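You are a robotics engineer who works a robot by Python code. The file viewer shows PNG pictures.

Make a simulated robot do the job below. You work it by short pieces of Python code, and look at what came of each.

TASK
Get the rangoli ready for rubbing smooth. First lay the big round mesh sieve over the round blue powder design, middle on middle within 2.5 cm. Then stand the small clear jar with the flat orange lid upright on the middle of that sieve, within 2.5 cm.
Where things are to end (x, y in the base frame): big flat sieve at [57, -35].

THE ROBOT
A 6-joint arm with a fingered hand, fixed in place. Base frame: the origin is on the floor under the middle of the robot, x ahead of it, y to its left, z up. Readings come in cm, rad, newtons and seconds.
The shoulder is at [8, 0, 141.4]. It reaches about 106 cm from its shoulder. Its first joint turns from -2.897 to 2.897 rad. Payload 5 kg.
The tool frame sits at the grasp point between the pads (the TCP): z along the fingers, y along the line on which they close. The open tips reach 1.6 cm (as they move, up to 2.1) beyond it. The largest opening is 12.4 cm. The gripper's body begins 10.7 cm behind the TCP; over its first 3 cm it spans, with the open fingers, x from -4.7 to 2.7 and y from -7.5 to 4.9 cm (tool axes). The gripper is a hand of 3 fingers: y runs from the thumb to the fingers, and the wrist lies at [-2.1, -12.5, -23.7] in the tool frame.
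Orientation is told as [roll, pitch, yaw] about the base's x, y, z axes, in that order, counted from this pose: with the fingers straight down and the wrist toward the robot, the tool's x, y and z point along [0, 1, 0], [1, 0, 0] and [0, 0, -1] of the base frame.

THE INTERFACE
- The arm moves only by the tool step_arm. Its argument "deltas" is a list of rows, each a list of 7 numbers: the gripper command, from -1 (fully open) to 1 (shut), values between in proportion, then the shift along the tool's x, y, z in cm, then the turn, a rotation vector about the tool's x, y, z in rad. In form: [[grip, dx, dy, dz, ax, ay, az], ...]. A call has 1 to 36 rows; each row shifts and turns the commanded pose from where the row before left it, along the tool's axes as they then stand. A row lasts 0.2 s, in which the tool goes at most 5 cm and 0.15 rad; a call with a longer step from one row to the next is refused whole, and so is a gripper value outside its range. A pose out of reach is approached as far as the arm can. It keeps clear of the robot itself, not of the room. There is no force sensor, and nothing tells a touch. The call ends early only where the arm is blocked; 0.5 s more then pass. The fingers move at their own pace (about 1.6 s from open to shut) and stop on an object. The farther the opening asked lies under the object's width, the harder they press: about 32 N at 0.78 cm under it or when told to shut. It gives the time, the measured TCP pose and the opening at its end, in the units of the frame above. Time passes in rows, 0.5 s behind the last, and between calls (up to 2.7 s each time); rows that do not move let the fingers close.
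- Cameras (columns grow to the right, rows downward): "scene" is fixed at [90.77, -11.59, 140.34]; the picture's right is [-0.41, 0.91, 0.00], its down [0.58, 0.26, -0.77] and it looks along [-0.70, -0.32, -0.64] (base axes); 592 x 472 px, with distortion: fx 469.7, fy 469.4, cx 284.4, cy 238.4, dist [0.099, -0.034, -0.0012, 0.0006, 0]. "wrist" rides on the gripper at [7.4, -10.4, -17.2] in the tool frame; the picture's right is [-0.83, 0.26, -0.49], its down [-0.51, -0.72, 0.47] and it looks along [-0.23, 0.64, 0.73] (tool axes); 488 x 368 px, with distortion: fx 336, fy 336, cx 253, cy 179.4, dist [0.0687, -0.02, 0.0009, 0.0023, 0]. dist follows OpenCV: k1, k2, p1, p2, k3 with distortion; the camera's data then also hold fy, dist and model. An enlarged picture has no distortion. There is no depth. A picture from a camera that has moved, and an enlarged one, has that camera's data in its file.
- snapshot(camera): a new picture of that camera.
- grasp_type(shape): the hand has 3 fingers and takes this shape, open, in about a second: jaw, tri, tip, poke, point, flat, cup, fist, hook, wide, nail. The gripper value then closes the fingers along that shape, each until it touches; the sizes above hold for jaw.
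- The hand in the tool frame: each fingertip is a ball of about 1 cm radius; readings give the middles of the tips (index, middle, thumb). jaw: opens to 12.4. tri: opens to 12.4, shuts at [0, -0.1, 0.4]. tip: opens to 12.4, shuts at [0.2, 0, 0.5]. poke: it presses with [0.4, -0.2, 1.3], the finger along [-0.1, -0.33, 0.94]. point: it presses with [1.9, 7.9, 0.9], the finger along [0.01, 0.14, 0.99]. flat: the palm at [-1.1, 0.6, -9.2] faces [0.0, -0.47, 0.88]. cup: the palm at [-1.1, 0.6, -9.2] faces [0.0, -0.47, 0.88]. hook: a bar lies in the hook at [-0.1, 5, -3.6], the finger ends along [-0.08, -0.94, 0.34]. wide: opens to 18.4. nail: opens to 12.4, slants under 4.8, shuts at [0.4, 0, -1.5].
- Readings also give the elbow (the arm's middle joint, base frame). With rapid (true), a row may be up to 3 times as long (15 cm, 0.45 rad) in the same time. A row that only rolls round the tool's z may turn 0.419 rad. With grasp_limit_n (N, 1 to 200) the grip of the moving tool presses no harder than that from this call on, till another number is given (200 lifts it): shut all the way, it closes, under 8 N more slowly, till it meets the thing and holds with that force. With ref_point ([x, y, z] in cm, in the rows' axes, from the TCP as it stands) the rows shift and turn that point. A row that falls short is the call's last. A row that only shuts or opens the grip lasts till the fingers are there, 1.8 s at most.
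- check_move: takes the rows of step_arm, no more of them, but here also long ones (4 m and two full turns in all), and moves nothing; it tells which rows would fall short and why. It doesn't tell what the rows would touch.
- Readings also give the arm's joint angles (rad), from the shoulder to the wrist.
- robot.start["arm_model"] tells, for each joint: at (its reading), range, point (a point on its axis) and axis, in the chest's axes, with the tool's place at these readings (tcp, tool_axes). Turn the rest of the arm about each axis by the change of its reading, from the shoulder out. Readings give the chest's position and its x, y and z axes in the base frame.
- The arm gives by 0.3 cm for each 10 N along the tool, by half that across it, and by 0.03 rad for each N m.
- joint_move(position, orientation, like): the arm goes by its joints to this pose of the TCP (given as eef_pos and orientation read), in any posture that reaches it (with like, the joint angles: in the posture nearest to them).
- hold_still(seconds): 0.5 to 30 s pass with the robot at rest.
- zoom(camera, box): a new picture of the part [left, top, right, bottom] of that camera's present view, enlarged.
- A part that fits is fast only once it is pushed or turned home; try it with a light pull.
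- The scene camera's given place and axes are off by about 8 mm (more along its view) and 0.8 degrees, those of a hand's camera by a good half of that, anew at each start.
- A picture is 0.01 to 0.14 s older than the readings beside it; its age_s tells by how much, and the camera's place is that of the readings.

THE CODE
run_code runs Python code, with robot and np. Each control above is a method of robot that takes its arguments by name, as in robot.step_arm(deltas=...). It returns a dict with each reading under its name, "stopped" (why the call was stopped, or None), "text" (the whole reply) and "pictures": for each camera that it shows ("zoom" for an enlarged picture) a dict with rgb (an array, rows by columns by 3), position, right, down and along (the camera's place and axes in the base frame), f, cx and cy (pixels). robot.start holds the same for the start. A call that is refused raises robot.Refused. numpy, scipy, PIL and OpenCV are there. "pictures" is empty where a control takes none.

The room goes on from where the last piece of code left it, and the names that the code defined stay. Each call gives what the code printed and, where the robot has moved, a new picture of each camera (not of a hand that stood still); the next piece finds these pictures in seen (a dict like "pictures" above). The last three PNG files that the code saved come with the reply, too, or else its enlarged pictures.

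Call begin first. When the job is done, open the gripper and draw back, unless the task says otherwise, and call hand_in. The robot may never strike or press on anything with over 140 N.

Request:
begin()

```text
The code runs in /workdir/runs/start0.
t: 0.0
eef_pos: [4.8, -61.04, 95.47]
orientation: [0.0, -0.001, 0.0]
grip_width: 12.35
shape: jaw
fingertips: [[0.94, 7.12, 0.36], [-1.65, 7.22, 0.45], [0.0, -7.19, 0.23]]
joint angles: [1.815, 0.668, 0.0, 1.227, 0.688, -1.976, -1.56]
elbow: [1.24, -28.15, 111.44]
chest position: [-0.02, -0.06, 141.31]
chest axes: [[1.0, 0.0, 0.0], [0.0, 1.0, 0.0001], [0.0, -0.0001, 1.0]]
at 0 s; pictures: scene, wrist
```

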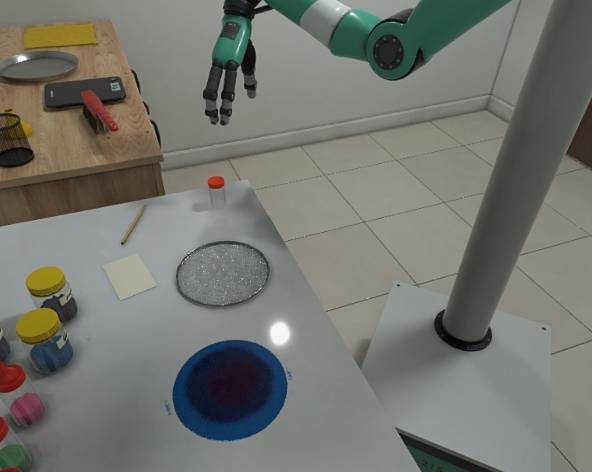

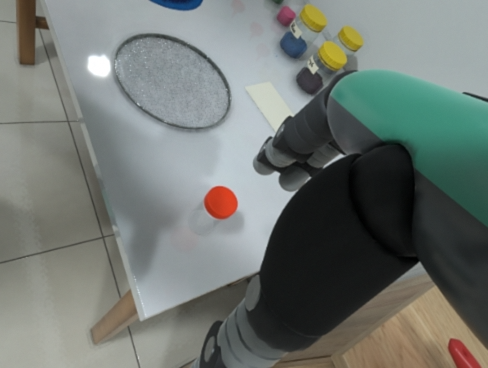

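```python
s=robot.start
for k,v in s.items():
    if k!='pictures': print(k, v)
for c,p in s['pictures'].items():
    print(c,{k:v for k,v in p.items() if k!='rgb'})
z=robot.zoom(camera='scene',box=[160,220,290,320])
print({k:v for k,v in z['pictures']['zoom'].items() if k!='rgb'})
z2=robot.zoom(camera='scene',box=[176,160,256,224])
z3=robot.zoom(camera='scene',box=[150,325,310,455])
```

```text
stopped None
text t: 0.0
eef_pos: [4.8, -61.04, 95.47]
orientation: [0.0, -0.001, 0.0]
grip_width: 12.35
shape: jaw
fingertips: [[0.94, 7.12, 0.36], [-1.65, 7.22, 0.45], [0.0, -7.19, 0.23]]
joint angles: [1.815, 0.668, 0.0, 1.227, 0.688, -1.976, -1.56]
elbow: [1.24, -28.15, 111.44]
chest position: [-0.02, -0.06, 141.31]
chest axes: [[1.0, 0.0, 0.0], [0.0, 1.0, 0.0001], [0.0, -0.0001, 1.0]]
t 0.0
eef_pos [4.8, -61.04, 95.47]
orientation [0.0, -0.001, 0.0]
grip_width 12.35
shape jaw
fingertips [[0.94, 7.12, 0.36], [-1.65, 7.22, 0.45], [0.0, -7.19, 0.23]]
joint angles [1.815, 0.668, 0.0, 1.227, 0.688, -1.976, -1.56]
elbow [1.24, -28.15, 111.44]
chest position [-0.02, -0.06, 141.31]
chest axes [[1.0, 0.0, 0.0], [0.0, 1.0, 0.0001], [0.0, -0.0001, 1.0]]
arm_model {'at': [1.81462, 0.66933, 0.0, 1.22766, 0.68836, -1.97519, -1.5598], 'range': [[-2.86234, 2.86234], [-1.15192, 2.16421], [0.0, 0.0], [0.03491, 2.56563], [-2.86234, 2.86234], [-2.00713, 0.95993], [-3.00197, 3.00197]], 'point': [[8.01, 0.01, 10.69], [8.01, 0.01, 0.02], [6.14, -7.49, -9.74], [1.04, -27.99, -30.07], [-1.96, -40.05, -30.05], [-7.68, -63.05, -22.03], [-3.47, -63.05, -27.62]], 'axis': [[0.0, -0.0001, -1.0], [-0.9704, 0.2414, 0.0], [0.0, 0.0, 0.0], [-0.9704, 0.2414, 0.0], [-0.2287, -0.9193, 0.3204], [-0.7986, -0.0111, -0.6017], [0.6018, 0.0, -0.7987]], 'slides': [False, False, False, False, False, False, False], 'tcp':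 [4.8, -60.92, -45.78], 'tool_axes': [[0.0, 1.0, 0.0], [1.0, 0.0, -0.0001], [-0.0001, 0.0, -1.0]]}
scene {'position': array([ 90.77, -11.59, 140.34]), 'right': array([-0.4134,  0.9105,  0.    ]), 'down': array([ 0.5802,  0.2634, -0.7707]), 'along': array([-0.7018, -0.3186, -0.6372]), 'f': 469.7, 'cx': 284.4, 'cy': 238.4, 'fy': 469.4, 'dist': array([ 0.099 , -0.034 , -0.0012,  0.0006,  0.    ]), 'model': 'radial', 'age_s': 0.099}
wrist {'position': array([ -5.66, -53.57, 112.82]), 'right': array([ 0.2616, -0.83  ,  0.4927]), 'down': array([-0.7215, -0.5071, -0.4714]), 'along': array([ 0.6411, -0.2322, -0.7314]), 'f': 336.0, 'cx': 253.0, 'cy': 179.4, 'fy': 336.0, 'dist': array([ 0.0687, -0.02  ,  0.0009,  0.0023,  0.    ]), 'model': 'radial', 'age_s': 0.123}
{'position': array([ 90.77, -11.59, 140.34]), 'right': array([-0.4134,  0.9105,  0.    ]), 'down': array([ 0.5802,  0.2634, -0.7707]), 'along': array([-0.7018, -0.3186, -0.6372]), 'f': 2152.0, 'cx': 566.2, 'cy': 93.5, 'age_s': 0.099}
at 0 s; pictures: 002_zoom.png, 003_zoom.png, 004_zoom.png
```

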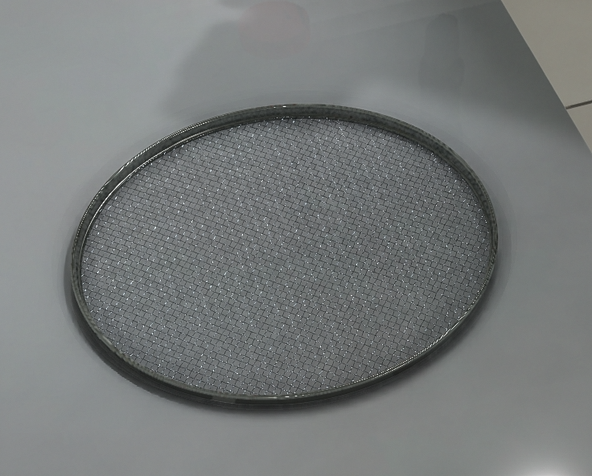

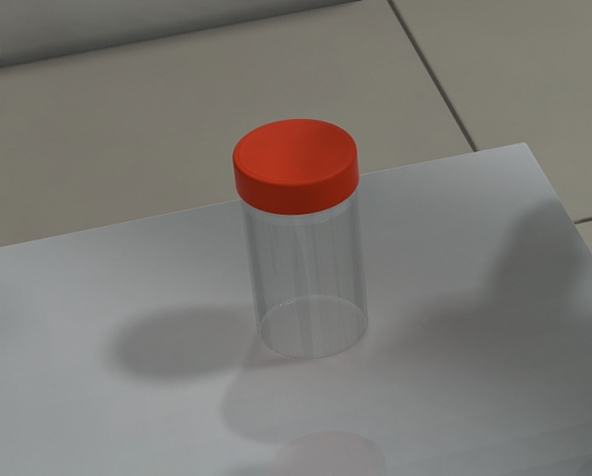

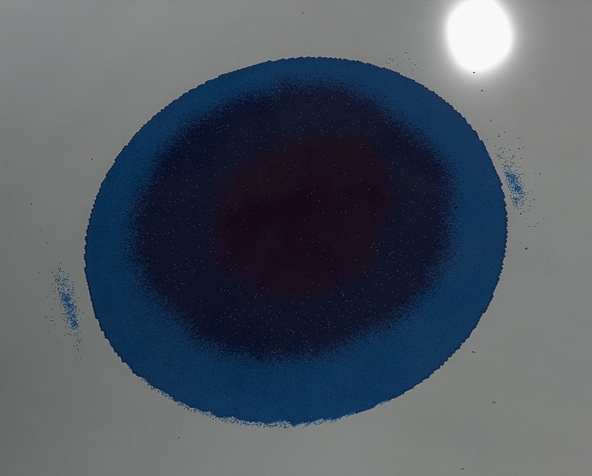

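```python
import cv2
from PIL import Image
from scipy.spatial.transform import Rotation as Rot
from scipy.optimize import least_squares
Z_sieve=z['pictures']['zoom'];Z_jar=z2['pictures']['zoom'];Z_des=z3['pictures']['zoom']
def ray(p,u,v):
    K=np.array([[p['f'],0,p['cx']],[0,p.get('fy',p['f']),p['cy']],[0,0,1.]])
    d=p.get('dist',None)
    if d is None: x,y=(u-p['cx'])/p['f'],(v-p['cy'])/p['f']
    else: x,y=cv2.undistortPoints(np.array([[[u,v]]],float),K,np.array(d,float))[0,0]
    r=np.array(p['along'])+x*np.array(p['right'])+y*np.array(p['down'])
    return np.array(p['position'],float),r/np.linalg.norm(r)
def onz(p,u,v,zz):
    o,r=ray(p,u,v); return o+r*(zz-o[2])/r[2]
def proj(p,X):
    X=np.atleast_2d(np.array(X,float))-np.array(p['position'])
    c=np.stack([X@p['right'],X@p['down'],X@p['along']],1)
    K=np.array([[p['f'],0,p['cx']],[0,p.get('fy',p['f']),p['cy']],[0,0,1.]])
    d=np.array(p.get('dist',np.zeros(5)),float)
    return cv2.projectPoints(c,np.zeros(3),np.zeros(3),K,d)[0][:,0]
def tri(*obs):
    A=np.zeros((3,3));b=np.zeros(3);rs=[]
    for p,u,v in obs:
        o,r=ray(p,u,v);M=np.eye(3)-np.outer(r,r);A+=M;b+=M@o;rs.append((o,M))
    X=np.linalg.solve(A,b)
    return X,[np.linalg.norm(M@(X-o)) for o,M in rs]
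S0=s['pictures']['scene'];W0=s['pictures']['wrist']
print('lid',tri((Z_jar,295,152),(W0,221,201)))
print('corner',tri((Z_jar,526,143),(W0,141,320)))
print('sieve',tri((S0,223,273),(W0,172,80)))
w1=robot.zoom(camera='wrist',box=[100,20,250,140])['pictures']['zoom']
w2=robot.zoom(camera='wrist',box=[170,165,270,245])['pictures']['zoom']
w3=robot.zoom(camera='wrist',box=[100,270,200,350])['pictures']['zoom']
```

```text
lid (array([ 15.80894629, -61.33702139,  83.15271598]), [np.float64(0.9888097156247813), np.float64(0.9888097156247504)])
corner (array([  3.3831703 , -60.22912488,  76.73926672]), [np.float64(1.1445548942002255), np.float64(1.1445548942002295)])
sieve (array([ 35.14935107, -48.69927931,  76.74258895]), [np.float64(1.1443184205285288), np.float64(1.1443184205285246)])
at 0 s; pictures: 005_zoom.png, 006_zoom.png, 007_zoom.png
```

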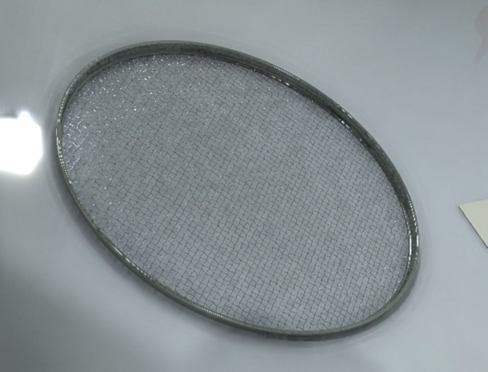

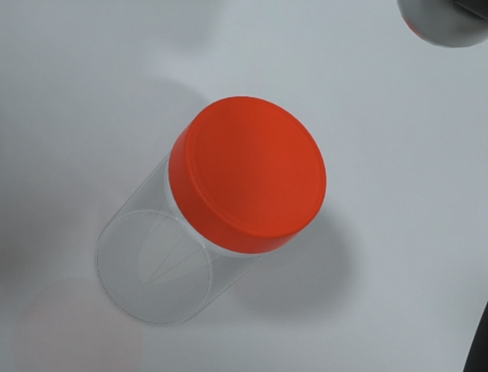

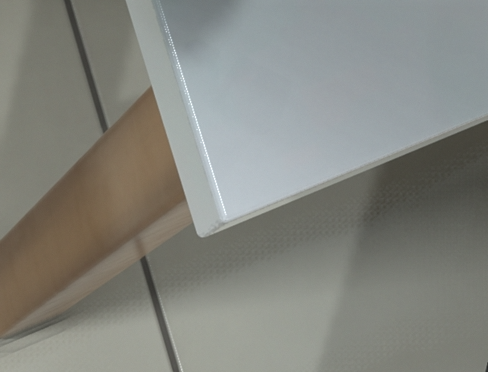

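```python
def fitcirc(P):
    P=np.array(P)[:,:2]
    A=np.c_[2*P,np.ones(len(P))];b=(P**2).sum(1)
    x=np.linalg.lstsq(A,b,rcond=None)[0];r=np.sqrt(x[2]+x[0]**2+x[1]**2)
    return x[:2].round(2),round(r,2),np.std(np.linalg.norm(P-x[:2],axis=1)).round(3)
for zz in [74,75,76,77,78]:
    a=fitcirc([onz(Z_sieve,u,v,zz) for u,v in [(72,262),(110,180),(200,122),(300,104),(400,121),(470,170),(498,235),(470,310),(400,368),(270,399),(150,375),(90,320)]])
    b=fitcirc([onz(w1,u,v,zz) for u,v in [(55,135),(80,75),(170,41),(270,64),(360,124),(410,190),(420,245),(390,305),(310,333),(200,310),(110,245),(68,185)]])
    c=fitcirc([onz(Z_des,u,v,zz) for u,v in [(85,260),(130,142),(220,76),(320,57),(430,86),(490,150),(507,225),(470,330),(380,403),(280,425),(170,400),(105,335)]])
    print(zz,a,b,c)
```

```text
74 (array([ 32.26, -51.9 ]), np.float64(9.46), np.float64(0.063)) (array([ 38.61, -47.91]), np.float64(9.75), np.float64(0.086)) (array([ 54.8 , -37.33]), np.float64(9.04), np.float64(0.052))
75 (array([ 33.14, -51.29]), np.float64(9.31), np.float64(0.062)) (array([ 37.47, -48.06]), np.float64(9.5), np.float64(0.084)) (array([ 55.35, -36.94]), np.float64(8.9), np.float64(0.051))
76 (array([ 34.02, -50.68]), np.float64(9.17), np.float64(0.061)) (array([ 36.33, -48.2 ]), np.float64(9.25), np.float64(0.082)) (array([ 55.89, -36.55]), np.float64(8.77), np.float64(0.05))
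77 (array([ 34.91, -50.07]), np.float64(9.03), np.float64(0.06)) (array([ 35.19, -48.35]), np.float64(9.0), np.float64(0.079)) (array([ 56.43, -36.17]), np.float64(8.63), np.float64(0.05))
78 (array([ 35.79, -49.47]), np.float64(8.89), np.float64(0.06)) (array([ 34.05, -48.5 ]), np.float64(8.74), np.float64(0.077)) (array([ 56.97, -35.78]), np.float64(8.49), np.float64(0.049))
at 0 s; pictures: none, as the robot has not moved
```

```python
R0=np.array([[0,1,0],[1,0,0],[0,0,-1.]])
def Rof(o): return Rot.from_euler('xyz',o).as_matrix()@R0
def oof(R): return Rot.from_matrix(R@R0.T).as_euler('xyz')
st={'r':s,'g':-1.0}
def cur(): return np.array(st['r']['eef_pos'],float),Rof(st['r']['orientation'])
def rows_to(p0,Ra,p1,Rb,g,step=3.0,rs=0.1):
    rv=Rot.from_matrix(Ra.T@Rb).as_rotvec()
    n=int(max(1,np.ceil(np.linalg.norm(p1-p0)/step),np.ceil(np.linalg.norm(rv)/rs)))
    rows=[];R=Ra.copy()
    for i in range(n):
        d=R.T@((p1-p0)/n)
        rows.append([float(g),*map(float,d),*map(float,rv/n)])
        R=R@Rot.from_rotvec(rv/n).as_matrix()
    return rows
def show(r):
    print('pos',r['eef_pos'],'ori',r['orientation'],'w',r['grip_width'],'stopped',r['stopped'],'j',r['joint angles'])
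def goto(p,o=None,g=None,step=3.0,rs=0.1,check=False,**kw):
    p0,Ra=cur()
    Rb=Ra if o is None else (Rof(o) if np.ndim(o)==1 else o)
    if g is None: g=st['g']
    rows=rows_to(p0,Ra,np.array(p,float),Rb,g,step,rs)
    if check:
        c=robot.check_move(deltas=rows[:36]);print(c['text']);return c
    for i in range(0,len(rows),36):
        r=robot.step_arm(deltas=rows[i:i+36],**kw);st['r']=r;st['g']=g
        if r['stopped']: break
    show(r);return r
views=[]
def snap(name=None):
    w=robot.snapshot(camera='wrist')['pictures']['wrist'];sc=robot.snapshot(camera='scene')['pictures']['scene']
    v={'w':w,'s':sc,'r':st['r']};views.append(v);return v
views.append({'w':W0,'s':S0,'r':s})
goto([25,-45,97],[0,0,0],check=True)
goto([25,-45,97],[0,0,0])
v=snap()
```

```text
would fall short: row 3 (row 3: joint 5 at its end (1 is at the shoulder); short by 1.0 cm and 0.0 rad; another posture of the arm reaches the last pose)
fingertips at the last pose, as now bent (base frame): [[32.1, -44.0, 96.7], [32.2, -46.5, 96.6], [17.8, -44.9, 96.9]]
pos [11.0, -56.33, 95.69] ori [-0.003, 0.003, -0.001] w 12.4 stopped None j [1.731, 0.525, 0.0, 1.489, 0.714, -2.014, -1.415]
at 1 s; pictures: scene, wrist
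```

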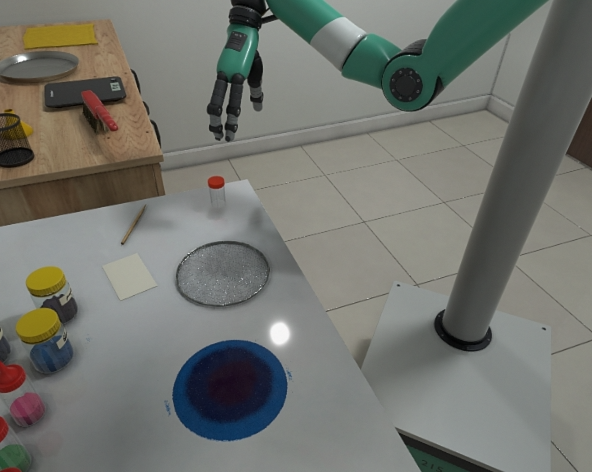

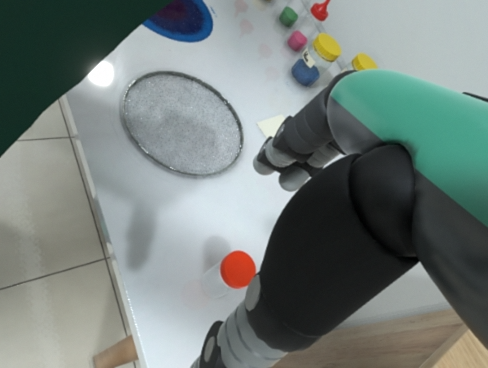

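```python
am=s['arm_model'];q0=np.array(am['at']);rng=np.array(am['range']);PT=np.array(am['point']);AX=np.array(am['axis'])
chest=np.array(s['chest position'])
def fk(q,pts=False):
    R=np.eye(3);t=np.zeros(3);P=[]
    for i in range(7):
        P.append(R@PT[i]+t+chest)
        if i==2: continue
        a=AX[i]/np.linalg.norm(AX[i]);Ri=Rot.from_rotvec(a*(q[i]-q0[i])).as_matrix()
        t=R@(PT[i]-Ri@PT[i])+t;R=R@Ri
    p=R@np.array(am['tcp'])+t+chest;Rt=R@np.array(am['tool_axes']).T
    return (p,Rt,np.array(P)) if pts else (p,Rt)
print(fk(st['r']['joint angles']))
idx=[0,1,3,4,5,6]
def ik(p,R,qi):
    def f(x):
        q=np.zeros(7);q[idx]=x;pp,RR=fk(q)
        return np.r_[pp-p,30*Rot.from_matrix(RR@R.T).as_rotvec()]
    x0=np.clip(np.array(qi)[idx],rng[idx,0]+1e-3,rng[idx,1]-1e-3)
    r=least_squares(f,x0,bounds=(rng[idx,0],rng[idx,1]),max_nfev=60)
    q=np.zeros(7);q[idx]=r.x
    return q,np.linalg.norm(r.fun)
def margin(q): return np.min(np.minimum(q[idx]-rng[idx,0],rng[idx,1]-q[idx]))
import time;t0=time.time()
for name,p in [('sieve',[35,-49,78]),('sieveUp',[35,-49,92]),('des',[57,-35,78]),('desUp',[57,-35,92]),('jar',[16,-61,82])]:
    print(name)
    for yaw in np.arange(-3.0,1.6,0.5):
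        best=None
        for qi in [q0,[0.9,0.6,0,1.2,0,-1.5,0],[0.9,0.6,0,1.2,-0.7,-1.5,1.5]]:
            q,e=ik(np.array(p,float),Rof([0,0,yaw]),qi)
            if best is None or e<best[1]-1e-3: best=(q,e)
            if e<0.05: break
        print('  yaw',yaw,best[0].round(2),round(best[1],2),round(margin(best[0]),2))
print(time.time()-t0)
```

```text
(array([ 10.94668775, -56.36072055,  95.81008243]), array([[-6.07502756e-04,  9.99993709e-01, -3.49623000e-03],
       [ 9.99998607e-01,  6.02063594e-04, -1.55656509e-03],
       [-1.55445033e-03, -3.49717075e-03, -9.99992682e-01]]))
sieve
  yaw -3.0 [ 0.86  0.49  0.    1.06 -0.56 -1.88  2.06] 0.0 0.12
  yaw -2.5 [ 0.84  0.31  0.    1.33 -0.65 -1.68  1.6 ] 0.0 0.32
  yaw -2.0 [ 0.88  0.16  0.    1.54 -0.58 -1.41  1.13] 0.0 0.6
  yaw -1.5 [ 0.99  0.07  0.    1.65 -0.33 -1.16  0.55] 0.0 0.85
  yaw -1.0 [ 1.13  0.07  0.    1.65  0.09 -1.08 -0.15] 0.0 0.91
  yaw -0.5 [ 1.25  0.15  0.    1.55  0.45 -1.23 -0.8 ] 0.0 0.78
  yaw 0.0 [ 1.29  0.3   0.    1.35  0.62 -1.47 -1.3 ] 0.0 0.54
  yaw 0.5 [ 1.28  0.48  0.    1.08  0.63 -1.68 -1.75] 0.0 0.32
  yaw 1.0 [ 1.22  0.66  0.    0.76  0.52 -1.82 -2.2 ] 0.0 0.19
  yaw 1.5 [ 1.14  0.87  0.    0.36  0.3  -1.81 -2.66] 0.0 0.2
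sieveUp
  yaw -3.0 [ 0.87  0.47  0.    1.38 -0.66 -2.01  1.85] 5.56 0.0
  yaw -2.5 [ 0.84  0.36  0.    1.64 -0.71 -1.97  1.37] 0.0 0.04
  yaw -2.0 [ 0.88  0.23  0.    1.83 -0.58 -1.72  0.93] 0.0 0.29
  yaw -1.5 [ 0.99  0.15  0.    1.95 -0.3  -1.51  0.44] 0.0 0.49
  yaw -1.0 [ 1.13  0.14  0.    1.95  0.08 -1.45 -0.12] 0.0 0.55
  yaw -0.5 [ 1.25  0.22  0.    1.84  0.42 -1.56 -0.64] 0.0 0.44
  yaw 0.0 [ 1.29  0.35  0.    1.65  0.63 -1.76 -1.09] 0.0 0.25
  yaw 0.5 [ 1.28  0.5   0.    1.42  0.69 -1.97 -1.51] 0.0 0.03
  yaw 1.0 [ 1.21  0.7   0.    0.99  0.59 -2.01 -2.01] 4.68 0.0
  yaw 1.5 [ 1.14  1.08  0.    0.26  0.32 -2.01 -2.6 ] 4.7 0.0
des
  yaw -3.0 [ 0.47  0.95  0.    0.2  -0.36 -1.69  2.58] 0.32 0.17
  yaw -2.5 [ 0.42  0.61  0.    0.85 -0.57 -1.78  2.05] 0.0 0.23
  yaw -2.0 [ 0.41  0.41  0.    1.19 -0.65 -1.6   1.57] 0.0 0.41
  yaw -1.5 [ 0.46  0.25  0.    1.41 -0.56 -1.34  1.08] 0.0 0.66
  yaw -1.0 [ 0.56  0.17  0.    1.53 -0.29 -1.11  0.49] 0.0 0.89
  yaw -0.5 [ 0.69  0.18  0.    1.52  0.13 -1.06 -0.22] 0.0 0.95
  yaw 0.0 [ 0.79  0.27  0.    1.39  0.48 -1.21 -0.86] 0.0 0.79
  yaw 0.5 [ 0.83  0.44  0.    1.14  0.63 -1.43 -1.37] 0.0 0.57
  yaw 1.0 [ 0.81  0.65  0.    0.79  0.62 -1.61 -1.85] 0.0 0.4
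  yaw 1.5 [ 0.76  0.96  0.    0.2   0.48 -1.58 -2.36] 0.75 0.17
desUp
  yaw -3.0 [ 0.47  1.03  0.    0.37 -0.39 -2.01  2.48] 3.97 0.0
  yaw -2.5 [ 0.42  0.6   0.    1.2  -0.65 -2.01  1.83] 2.84 0.0
  yaw -2.0 [ 0.41  0.44  0.    1.51 -0.69 -1.89  1.35] 0.0 0.12
  yaw -1.5 [ 0.46  0.31  0.    1.72 -0.55 -1.65  0.89] 0.0 0.36
  yaw -1.0 [ 0.56  0.24  0.    1.83 -0.26 -1.47  0.38] 0.0 0.54
  yaw -0.5 [ 0.69  0.24  0.    1.82  0.12 -1.42 -0.17] 0.0 0.58
  yaw 0.0 [ 0.79  0.33  0.    1.69  0.44 -1.54 -0.7 ] 0.0 0.47
  yaw 0.5 [ 0.83  0.47  0.    1.48  0.63 -1.73 -1.16] 0.0 0.28
  yaw 1.0 [ 0.81  0.63  0.    1.21  0.67 -1.92 -1.6 ] 0.0 0.08
  yaw 1.5 [ 0.76  0.85  0.    0.77  0.55 -2.01 -2.11] 1.72 0.0
jar
  yaw -3.0 [ 1.23  0.5   0.    1.14 -0.64 -1.75  1.68] 0.0 0.26
  yaw -2.5 [ 1.26  0.34  0.    1.4  -0.61 -1.51  1.21] 0.0 0.49
  yaw -2.0 [ 1.34  0.23  0.    1.56 -0.39 -1.27  0.67] 0.0 0.74
  yaw -1.5 [ 1.47  0.2   0.    1.59 -0.02 -1.15  0.03] 0.0 0.86
  yaw -1.0 [ 1.58  0.27  0.    1.5   0.36 -1.23 -0.61] 0.0 0.78
  yaw -0.5 [ 1.64  0.4   0.    1.3   0.59 -1.43 -1.14] 0.0 0.58
  yaw 0.0 [ 1.64  0.59  0.    1.    0.65 -1.63 -1.62] 0.0 0.38
  yaw 0.5 [ 1.6   0.83  0.    0.56  0.55 -1.72 -2.11] 0.0 0.28
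  yaw 1.0 [ 1.53  1.02  0.    0.2   0.36 -1.73 -2.56] 1.65 0.17
  yaw 1.5 [ 1.45  1.03  0.    0.2   0.12 -1.81 -2.96] 2.63 0.05
2.4280872344970703
at 1 s; pictures: none, as the robot has not moved
```

```python
def save(p,name,scale=1):
    im=Image.fromarray(np.asarray(p['rgb']).astype(np.uint8))
    if scale!=1: im=im.resize((im.width*scale,im.height*scale),Image.LANCZOS)
    im.save(name)
goto([14,-55,95],[0,0,-0.7])
goto([24,-48,95],[0,0,-0.9])
v=snap();save(v['w'],'a.png',2)
goto([34,-50,93],[0,0,-1.5])
v=snap();save(v['w'],'b.png',2)
goto([45,-43,93],[0,0,-0.4])
v=snap();save(v['w'],'c.png',2)
```

```text
pos [13.87, -54.99, 95.12] ori [0.001, -0.004, -0.705] w 12.4 stopped None j [1.677, 0.284, 0.0, 1.848, 0.531, -1.705, -0.784]
pos [24.09, -47.91, 94.92] ori [-0.001, -0.003, -0.899] w 12.4 stopped None j [1.408, 0.093, 0.0, 2.101, 0.3, -1.609, -0.408]
pos [33.73, -50.16, 93.06] ori [-0.006, 0.003, -1.501] w 12.4 stopped None j [1.028, 0.166, 0.0, 1.95, -0.283, -1.529, 0.396]
pos [45.0, -42.75, 93.2] ori [0.001, -0.008, -0.393] w 12.4 stopped None j [1.019, 0.225, 0.0, 1.873, 0.361, -1.543, -0.532]
at 9 s; pictures: scene, wrist, a.png, b.png, c.png
```

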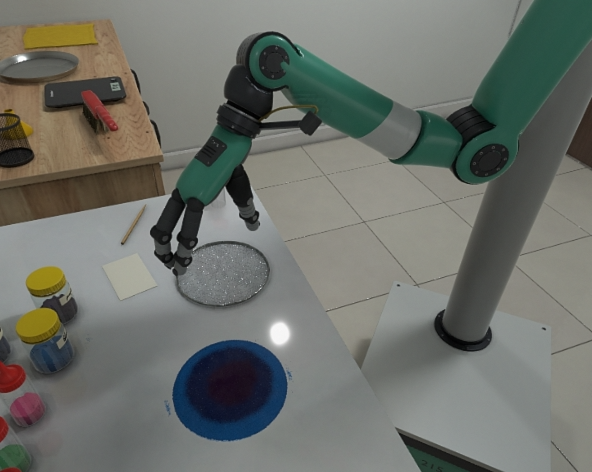

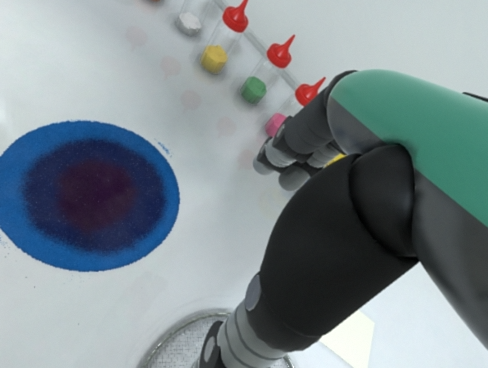

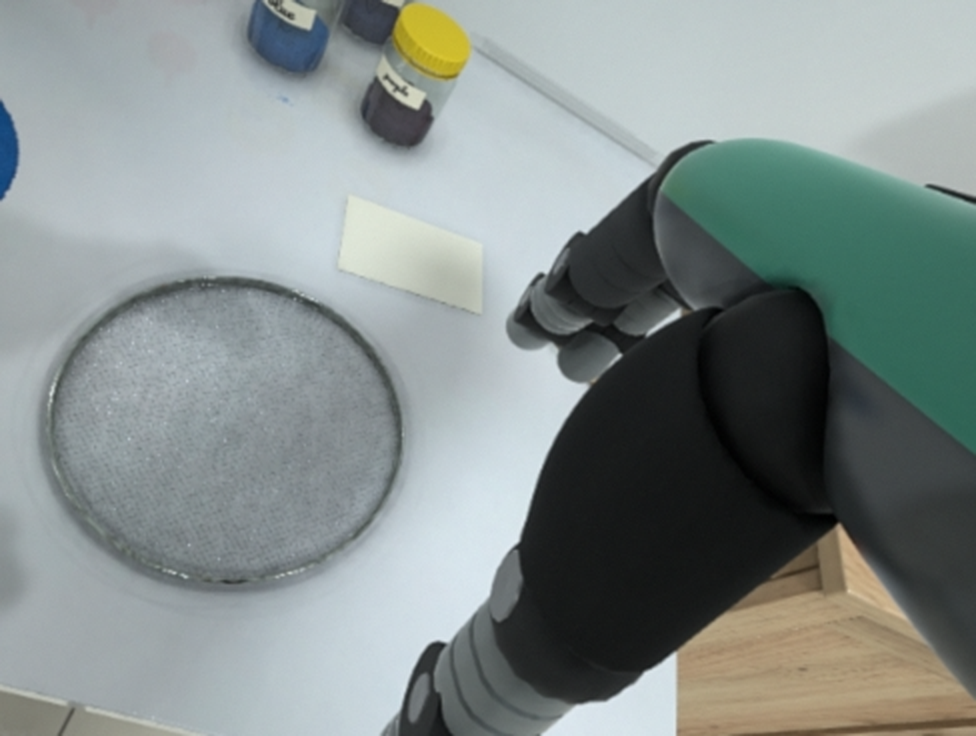

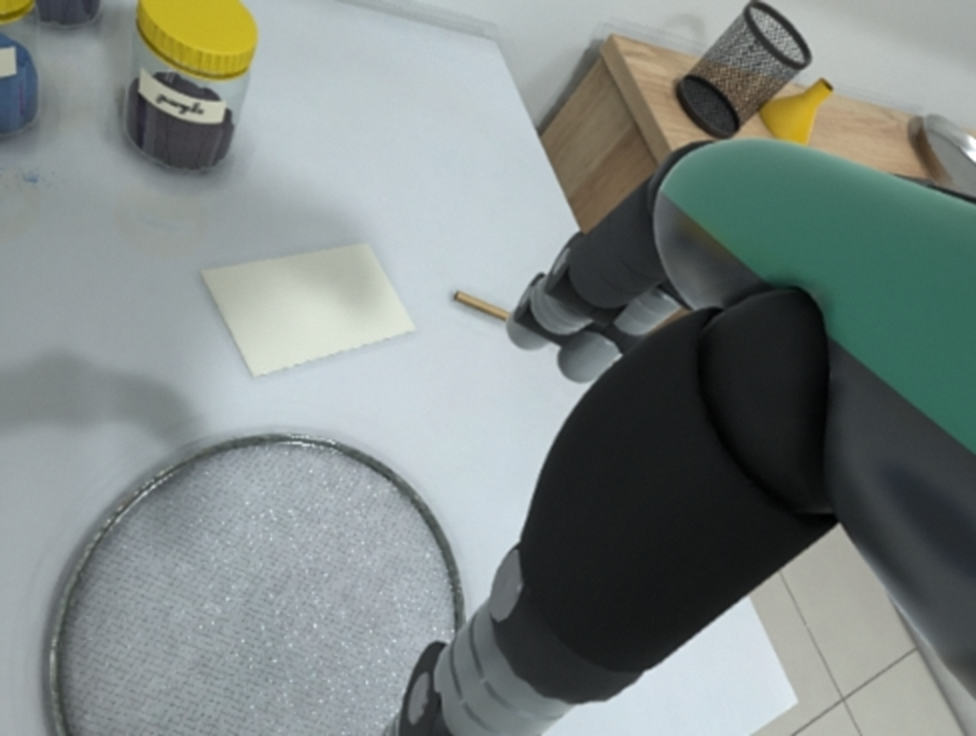

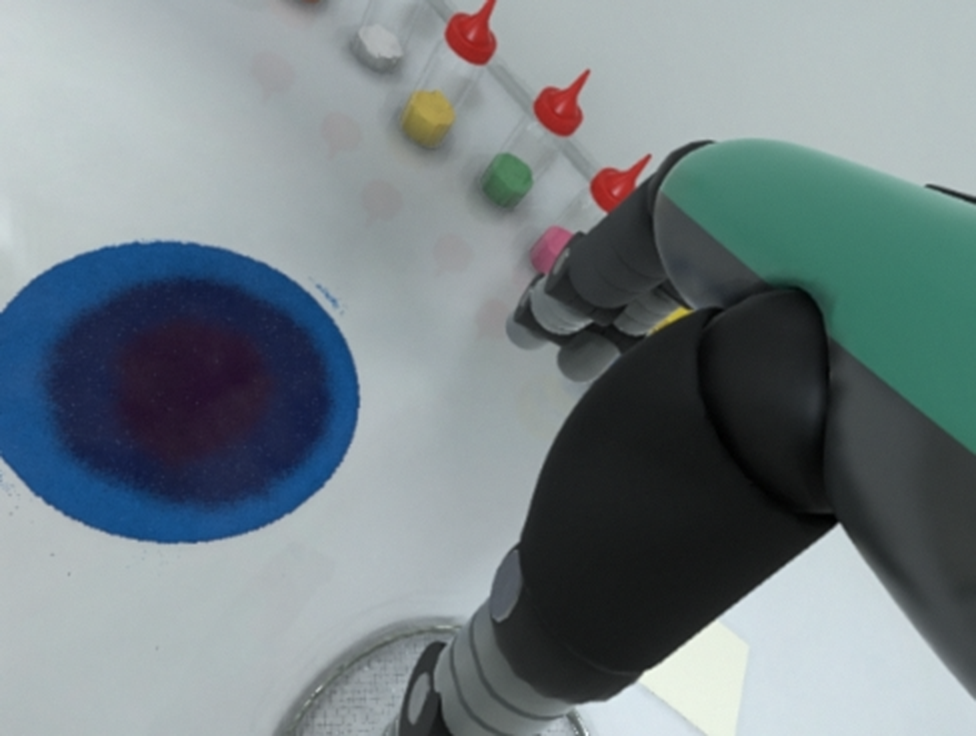

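```python
A=views[2]['w'];B=views[3]['w']
pa=[(349,195),(483,245),(482,314),(338,269)];pb=[(201,271),(368,243),(416,330),(254,376)]
for a,b in zip(pa,pb): print(tri((A,a[0]/2-.25,a[1]/2-.25),(B,b[0]/2-.25,b[1]/2-.25)))
goto([44,-47,93],[0,0,-1.6],step=2.5)
v=snap();save(v['w'],'a.png',2)
goto([44,-40,93],[0,0,-1.5],step=2.5)
v=snap();
goto([26,-52,93],[0,0,-0.9],step=2.5)
goto([24,-62,93],[0,0,-0.2],step=2.5)
v=snap();save(v['w'],'b.png',2)
goto([30,-48,90],[0,0,-0.1],step=2.5)
v=snap();save(v['w'],'c.png',2)
```

```text
(array([ 49.60113424, -61.73622638,  76.58928433]), [np.float64(0.14583807461871665), np.float64(0.1458380746187163)])
(array([ 43.59240095, -70.76335406,  76.63724075]), [np.float64(0.06924948884230861), np.float64(0.06924948884230413)])
(array([ 37.92481468, -67.00033249,  76.60297906]), [np.float64(0.0340570131263621), np.float64(0.03405701312636708)])
(array([ 43.95313511, -58.15173631,  76.28860974]), [np.float64(0.13281735877107959), np.float64(0.13281735877109746)])
pos [44.09, -47.1, 92.69] ori [0.001, 0.001, -1.609] w 12.4 stopped None j [0.789, 0.264, 0.0, 1.812, -0.454, -1.595, 0.698]
pos [43.89, -39.93, 93.04] ori [-0.004, 0.0, -1.495] w 12.41 stopped None j [0.7, 0.136, 0.0, 1.988, -0.447, -1.634, 0.651]
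pos [25.8, -52.04, 92.98] ori [0.002, -0.001, -0.897] w 12.41 stopped None j [1.381, 0.169, 0.0, 1.944, 0.284, -1.527, -0.408]
pos [24.27, -62.01, 93.17] ori [-0.004, 0.001, -0.202] w 12.41 stopped None j [1.511, 0.567, 0.0, 1.339, 0.625, -1.688, -1.168]
pos [30.07, -47.99, 89.84] ori [0.003, 0.004, -0.101] w 12.41 stopped None j [1.381, 0.264, 0.0, 1.726, 0.623, -1.744, -1.087]
at 19 s; pictures: scene, wrist, a.png, b.png, c.png
```

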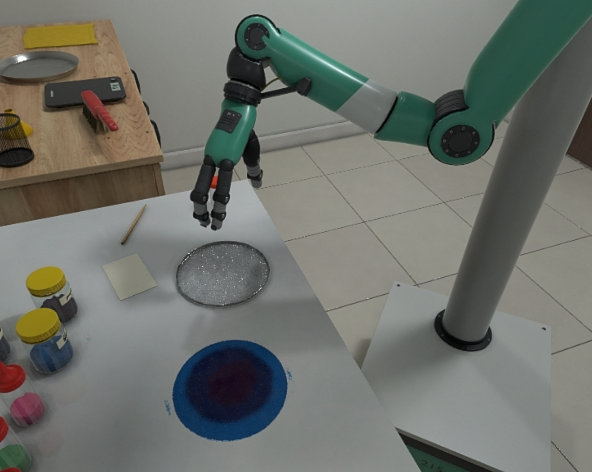

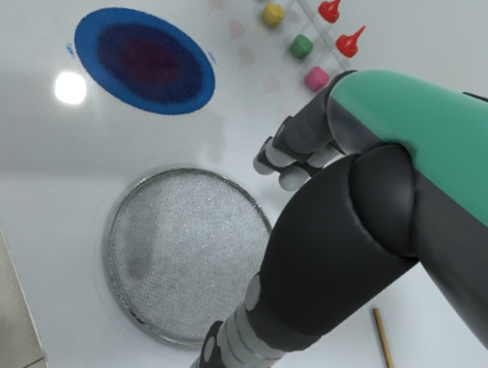

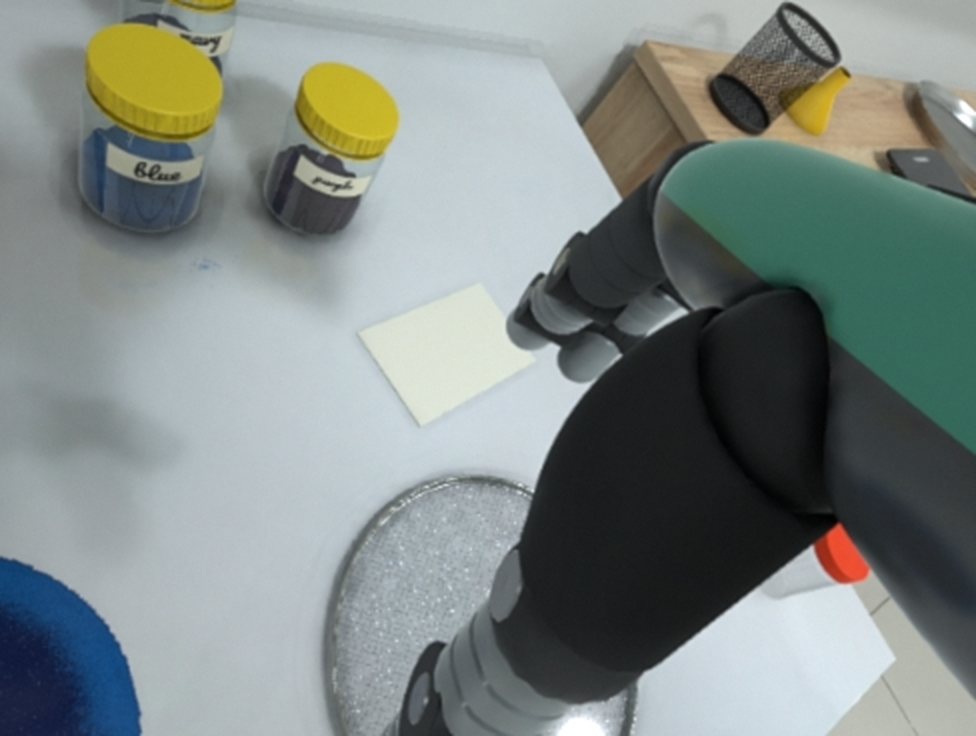

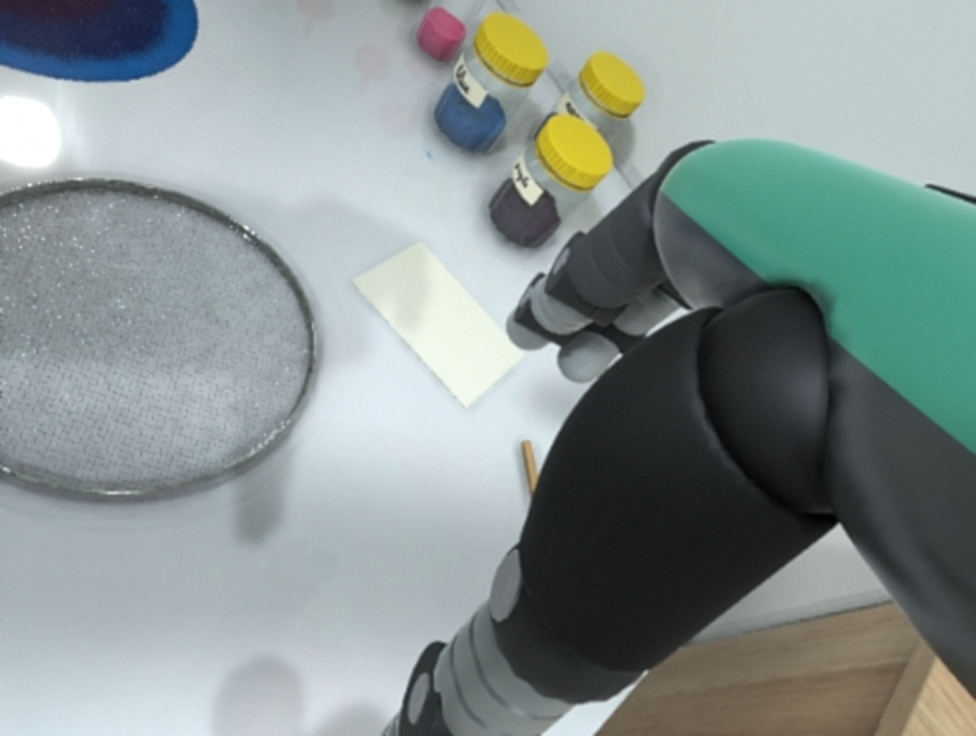

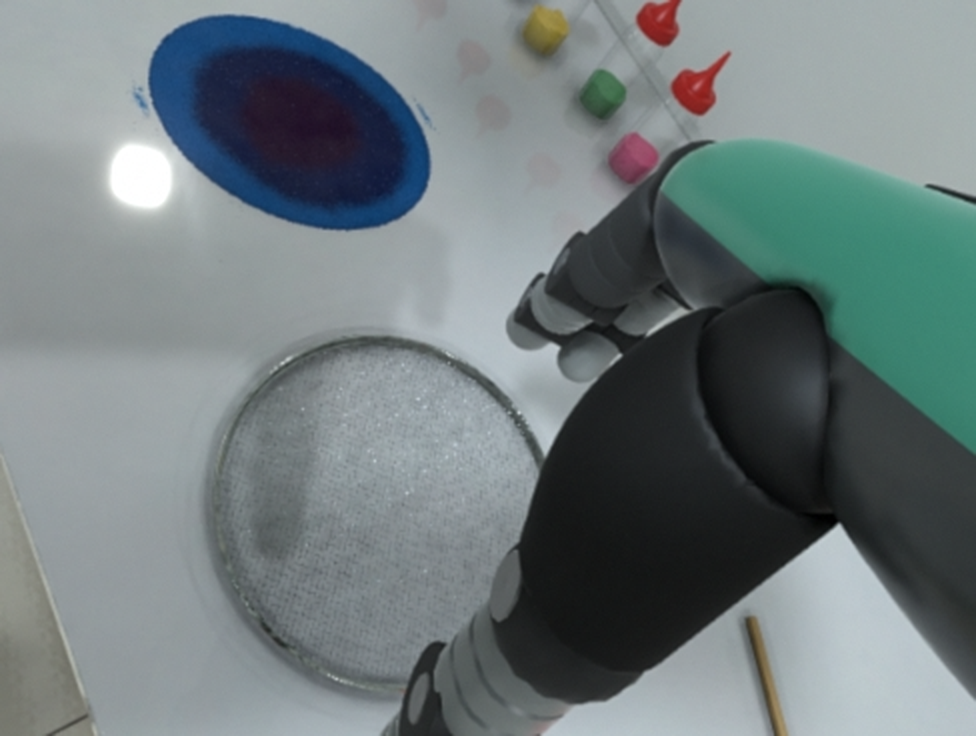

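```python
def blue_contour(p,roi=None):
    im=np.asarray(p['rgb']).astype(np.float32)
    g=im[...,0]  # red channel is low on the design
    m=((im[...,2]-im[...,0]>35)|(im.sum(2)<170)).astype(np.uint8)
    c=proj(p,[56.5,-35.5,76.5])[0]
    n,lab,stats,cen=cv2.connectedComponentsWithStats(cv2.morphologyEx((im[...,2]-im[...,0]>35).astype(np.uint8),cv2.MORPH_OPEN,np.ones((3,3),np.uint8)))
    out=[]
    from scipy.ndimage import map_coordinates
    H,W=g.shape
    for a in np.linspace(0,2*np.pi,48,endpoint=False):
        rr=np.linspace(7,11.5,90);P=np.c_[56.5+rr*np.cos(a),-35.5+rr*np.sin(a),np.full(90,76.5)]
        uv=proj(p,P)
        if uv[:,0].min()<1 or uv[:,1].min()<1 or uv[:,0].max()>W-2 or uv[:,1].max()>H-2: continue
        if ((P-p['position'])@p['along']).min()<5: continue
        val=map_coordinates(g,[uv[:,1],uv[:,0]],order=1)
        lo=np.min(val[:50]);hi=np.median(val[-10:])
        if hi-lo<50 or lo>50: continue
        k=np.argmax(val>(lo+hi)/2)
        if k<3: continue
        f=((lo+hi)/2-val[k-1])/(val[k]-val[k-1]);out.append(uv[k-1]+f*(uv[k]-uv[k-1]))
    return np.array(out)
for i,v in enumerate(views): print(i,v['r']['eef_pos'],len(blue_contour(v['w'])))
print(len(blue_contour(S0)),len(blue_contour(Z_des)))
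zp=robot.zoom(camera='scene',box=[85,195,205,310])['pictures']['zoom']
save(views[6]['w'],'a.png',2);save(W0,'b.png',2);save(zp,'c.png',1)
```

```text
0 [4.8, -61.04, 95.47] 9
1 [11.0, -56.33, 95.69] 21
2 [24.09, -47.91, 94.92] 0
3 [33.73, -50.16, 93.06] 0
4 [45.0, -42.75, 93.2] 37
5 [44.09, -47.1, 92.69] 8
6 [43.89, -39.93, 93.04] 19
7 [24.27, -62.01, 93.17] 15
8 [30.07, -47.99, 89.84] 40
48 39
at 19 s; pictures: a.png, b.png, c.png
```

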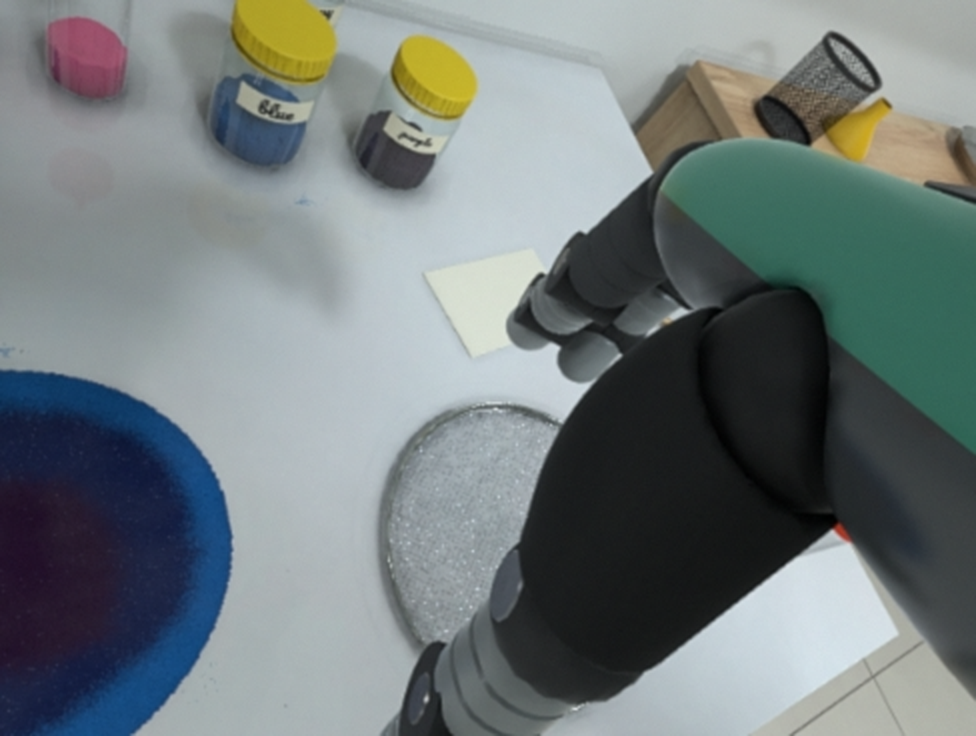

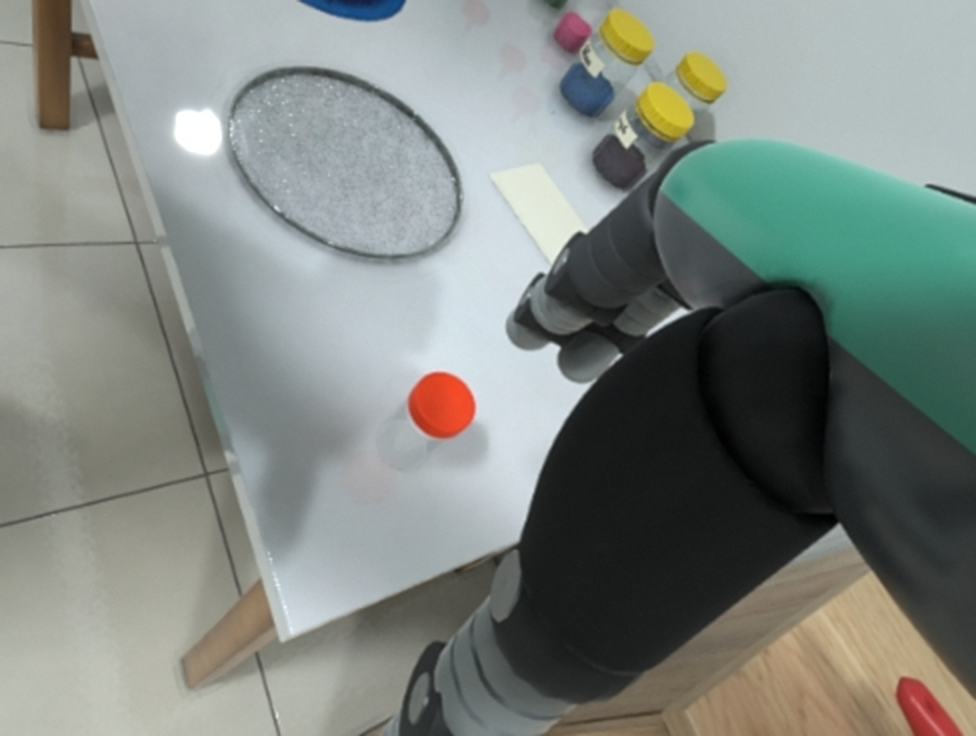

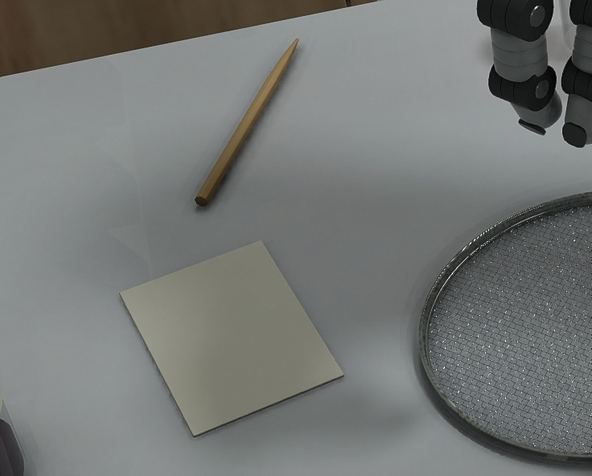

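```python
h=lambda u,v:(u/2-.25,v/2-.25)
V=[v['w'] for v in views]
obs=[] # (cam type, pic, point id, uv)
def add(t,p,d,half=True):
    for k,uv in d.items(): obs.append((t,p,k,h(*uv) if half else uv))
add('w',V[2],{'p0':(349,195),'p1':(483,245),'p2':(482,314),'p3':(338,269)})
add('w',V[3],{'p0':(201,271),'p1':(368,243),'p2':(416,330),'p3':(254,376),'tc':(798,702),'pen':(456,296),'tf':(497,42)})
add('w',V[5],{'p0':(358,333),'p1':(481,283),'p2':(536,361),'p3':(421,426),'tc':(895,658),'tf':(541,59)})
add('w',V[6],{'p0':(423,273),'p1':(533,248),'p3':(473,358),'tc':(898,634),'tf':(602,69)})
add('w',V[7],{'p0':(420,241),'p2':(467,407),'p3':(353,281),'pen':(526,442)})
add('w',V[8],{'pen':(751,618)})
add('w',V[0],{'p0':(540,163),'p3':(490,174)})
add('w',w3,{'tc':(221,221)},False)
add('w',w2,{'lid':(256,165)},False)
add('s',Z_jar,{'lid':(295,151),'tc':(526,143)},False)
add('s',zp,{'p0':(193,435),'p1':(120,293),'p2':(261,240),'p3':(344,375),'pen':(201,201)},False)
ids=['p0','p1','p2','p3','tc','pen','tf','lid']
X0={'p0':[49.6,-61.7,76.6],'p1':[43.6,-70.8,76.6],'p2':[37.9,-67,76.6],'p3':[44,-58.2,76.6],'tc':[3,-60,76.5],'pen':[36,-72,77],'tf':[40,-110,76.5],'lid':[16,-61,83]}
cont=[('w',V[i],blue_contour(V[i])) for i in [0,4,5,6,7,8]]+[('s',Z_des,blue_contour(Z_des))]
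def corr(p,e):
    q=dict(p);C=np.array([p['right'],p['down'],p['along']]).T
    U,_,Vt=np.linalg.svd(C);C=U@Vt
    q['position']=np.array(p['position'])+C@e[:3];C2=C@Rot.from_rotvec(e[3:]).as_matrix()
    q['right'],q['down'],q['along']=C2.T;return q
def unpack(x): return x[:6],x[6:12],x[12],x[13:16],dict(zip(ids,x[16:].reshape(-1,3)))
def res(x):
    ew,es,zt,dc,X=unpack(x);r=[]
    for t,p,k,uv in obs:
        q=corr(p,ew if t=='w' else es);f=p['f']/(336 if t=='w' else 470)
        r+=list((proj(q,X[k])[0]-uv)/f/(0.9 if t=='w' else 0.4))
    for t,p,C in cont:
        q=corr(p,ew if t=='w' else es)
        for uv in C[::3]:
            P=onz(q,*uv,zt+0.05);r.append((np.linalg.norm(P[:2]-dc[:2])-dc[2])/0.2)
    for k in ['p0','p1','p2','p3']: r.append((X[k][2]-zt-0.12)/0.05)
    r.append((X['tc'][2]-zt)/0.1);r.append((X['tf'][2]-zt)/0.1);r.append((X['pen'][2]-zt-0.35)/0.1)
    r+=list(ew[:3]/0.3)+list(ew[3:]/0.006)+list(es[:3]/0.7)+list(es[3:]/0.012)
    return np.array(r)
x0=np.r_[np.zeros(12),76.5,56.5,-35.5,8.7,np.concatenate([X0[k] for k in ids])]
sol=least_squares(res,x0,loss='soft_l1',x_scale='jac',max_nfev=30)
EW,ES,ZT,DC,XX=unpack(sol.x)
np.set_printoptions(precision=3,suppress=True)
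print(EW,ES,ZT,DC,XX);print(np.sqrt(np.mean(sol.fun**2)));print(sol.fun[:2*len(obs)].reshape(-1,2).round(1).tolist())
print(np.sqrt(np.diag(np.linalg.inv(sol.jac.T@sol.jac)))[:16])
```

```text
[ 0.376 -0.01   0.146 -0.004 -0.    -0.005] [ 0.33   0.4   -0.278 -0.005  0.008  0.001] 76.11414151584079 [ 56.449 -35.237   8.617] {'p0': array([ 49.343, -62.003,  76.258]), 'p1': array([ 43.338, -71.179,  76.234]), 'p2': array([ 37.551, -67.381,  76.256]), 'p3': array([ 43.55 , -58.254,  76.25 ]), 'tc': array([  3.493, -59.982,  76.089]), 'pen': array([ 36.476, -71.812,  76.456]), 'tf': array([  45.653, -102.412,   76.094]), 'lid': array([ 15.835, -61.084,  82.702])}
0.5871536685999529
[[0.3, 0.4], [-0.1, 0.8], [-0.1, 1.4], [0.1, 0.3], [-1.8, 0.2], [-1.1, -0.4], [-0.5, -0.4], [-1.2, 0.6], [-1.0, -1.2], [-0.3, -0.8], [-1.5, -1.3], [-0.1, -0.0], [-0.3, -0.3], [0.2, -0.4], [0.2, -0.1], [0.3, -1.1], [0.3, 0.0], [1.5, 0.1], [0.9, 0.6], [0.6, -0.2], [0.7, 1.3], [1.3, 0.9], [0.3, 0.3], [-0.6, 0.7], [-0.7, 0.1], [-0.2, 1.0], [-0.2, -0.5], [-0.2, 0.7], [-0.5, 0.7], [-0.1, -0.1], [0.2, 0.0], [0.2, 0.1], [0.6, -0.1], [-0.1, 0.5], [-0.1, -0.3], [-0.2, 0.3], [-1.3, 0.1], [0.1, -0.3]]
[0.236 0.184 0.259 0.003 0.003 0.003 0.395 0.462 0.389 0.004 0.004 0.004
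 0.391 0.093 0.099 0.044]
at 19 s; pictures: none, as the robot has not moved
```

```python
cw=lambda p:corr(p,EW);cs=lambda p:corr(p,ES)
za=robot.zoom(camera='scene',box=[170,232,280,318])['pictures']['zoom']
zb=robot.zoom(camera='scene',box=[195,275,255,320])['pictures']['zoom']
zc=robot.zoom(camera='wrist',box=[150,150,240,215])['pictures']['zoom']
save(za,'a.png',2);save(zb,'b.png',2);save(zc,'c.png',2)
```

```text
at 19 s; pictures: a.png, b.png, c.png
```

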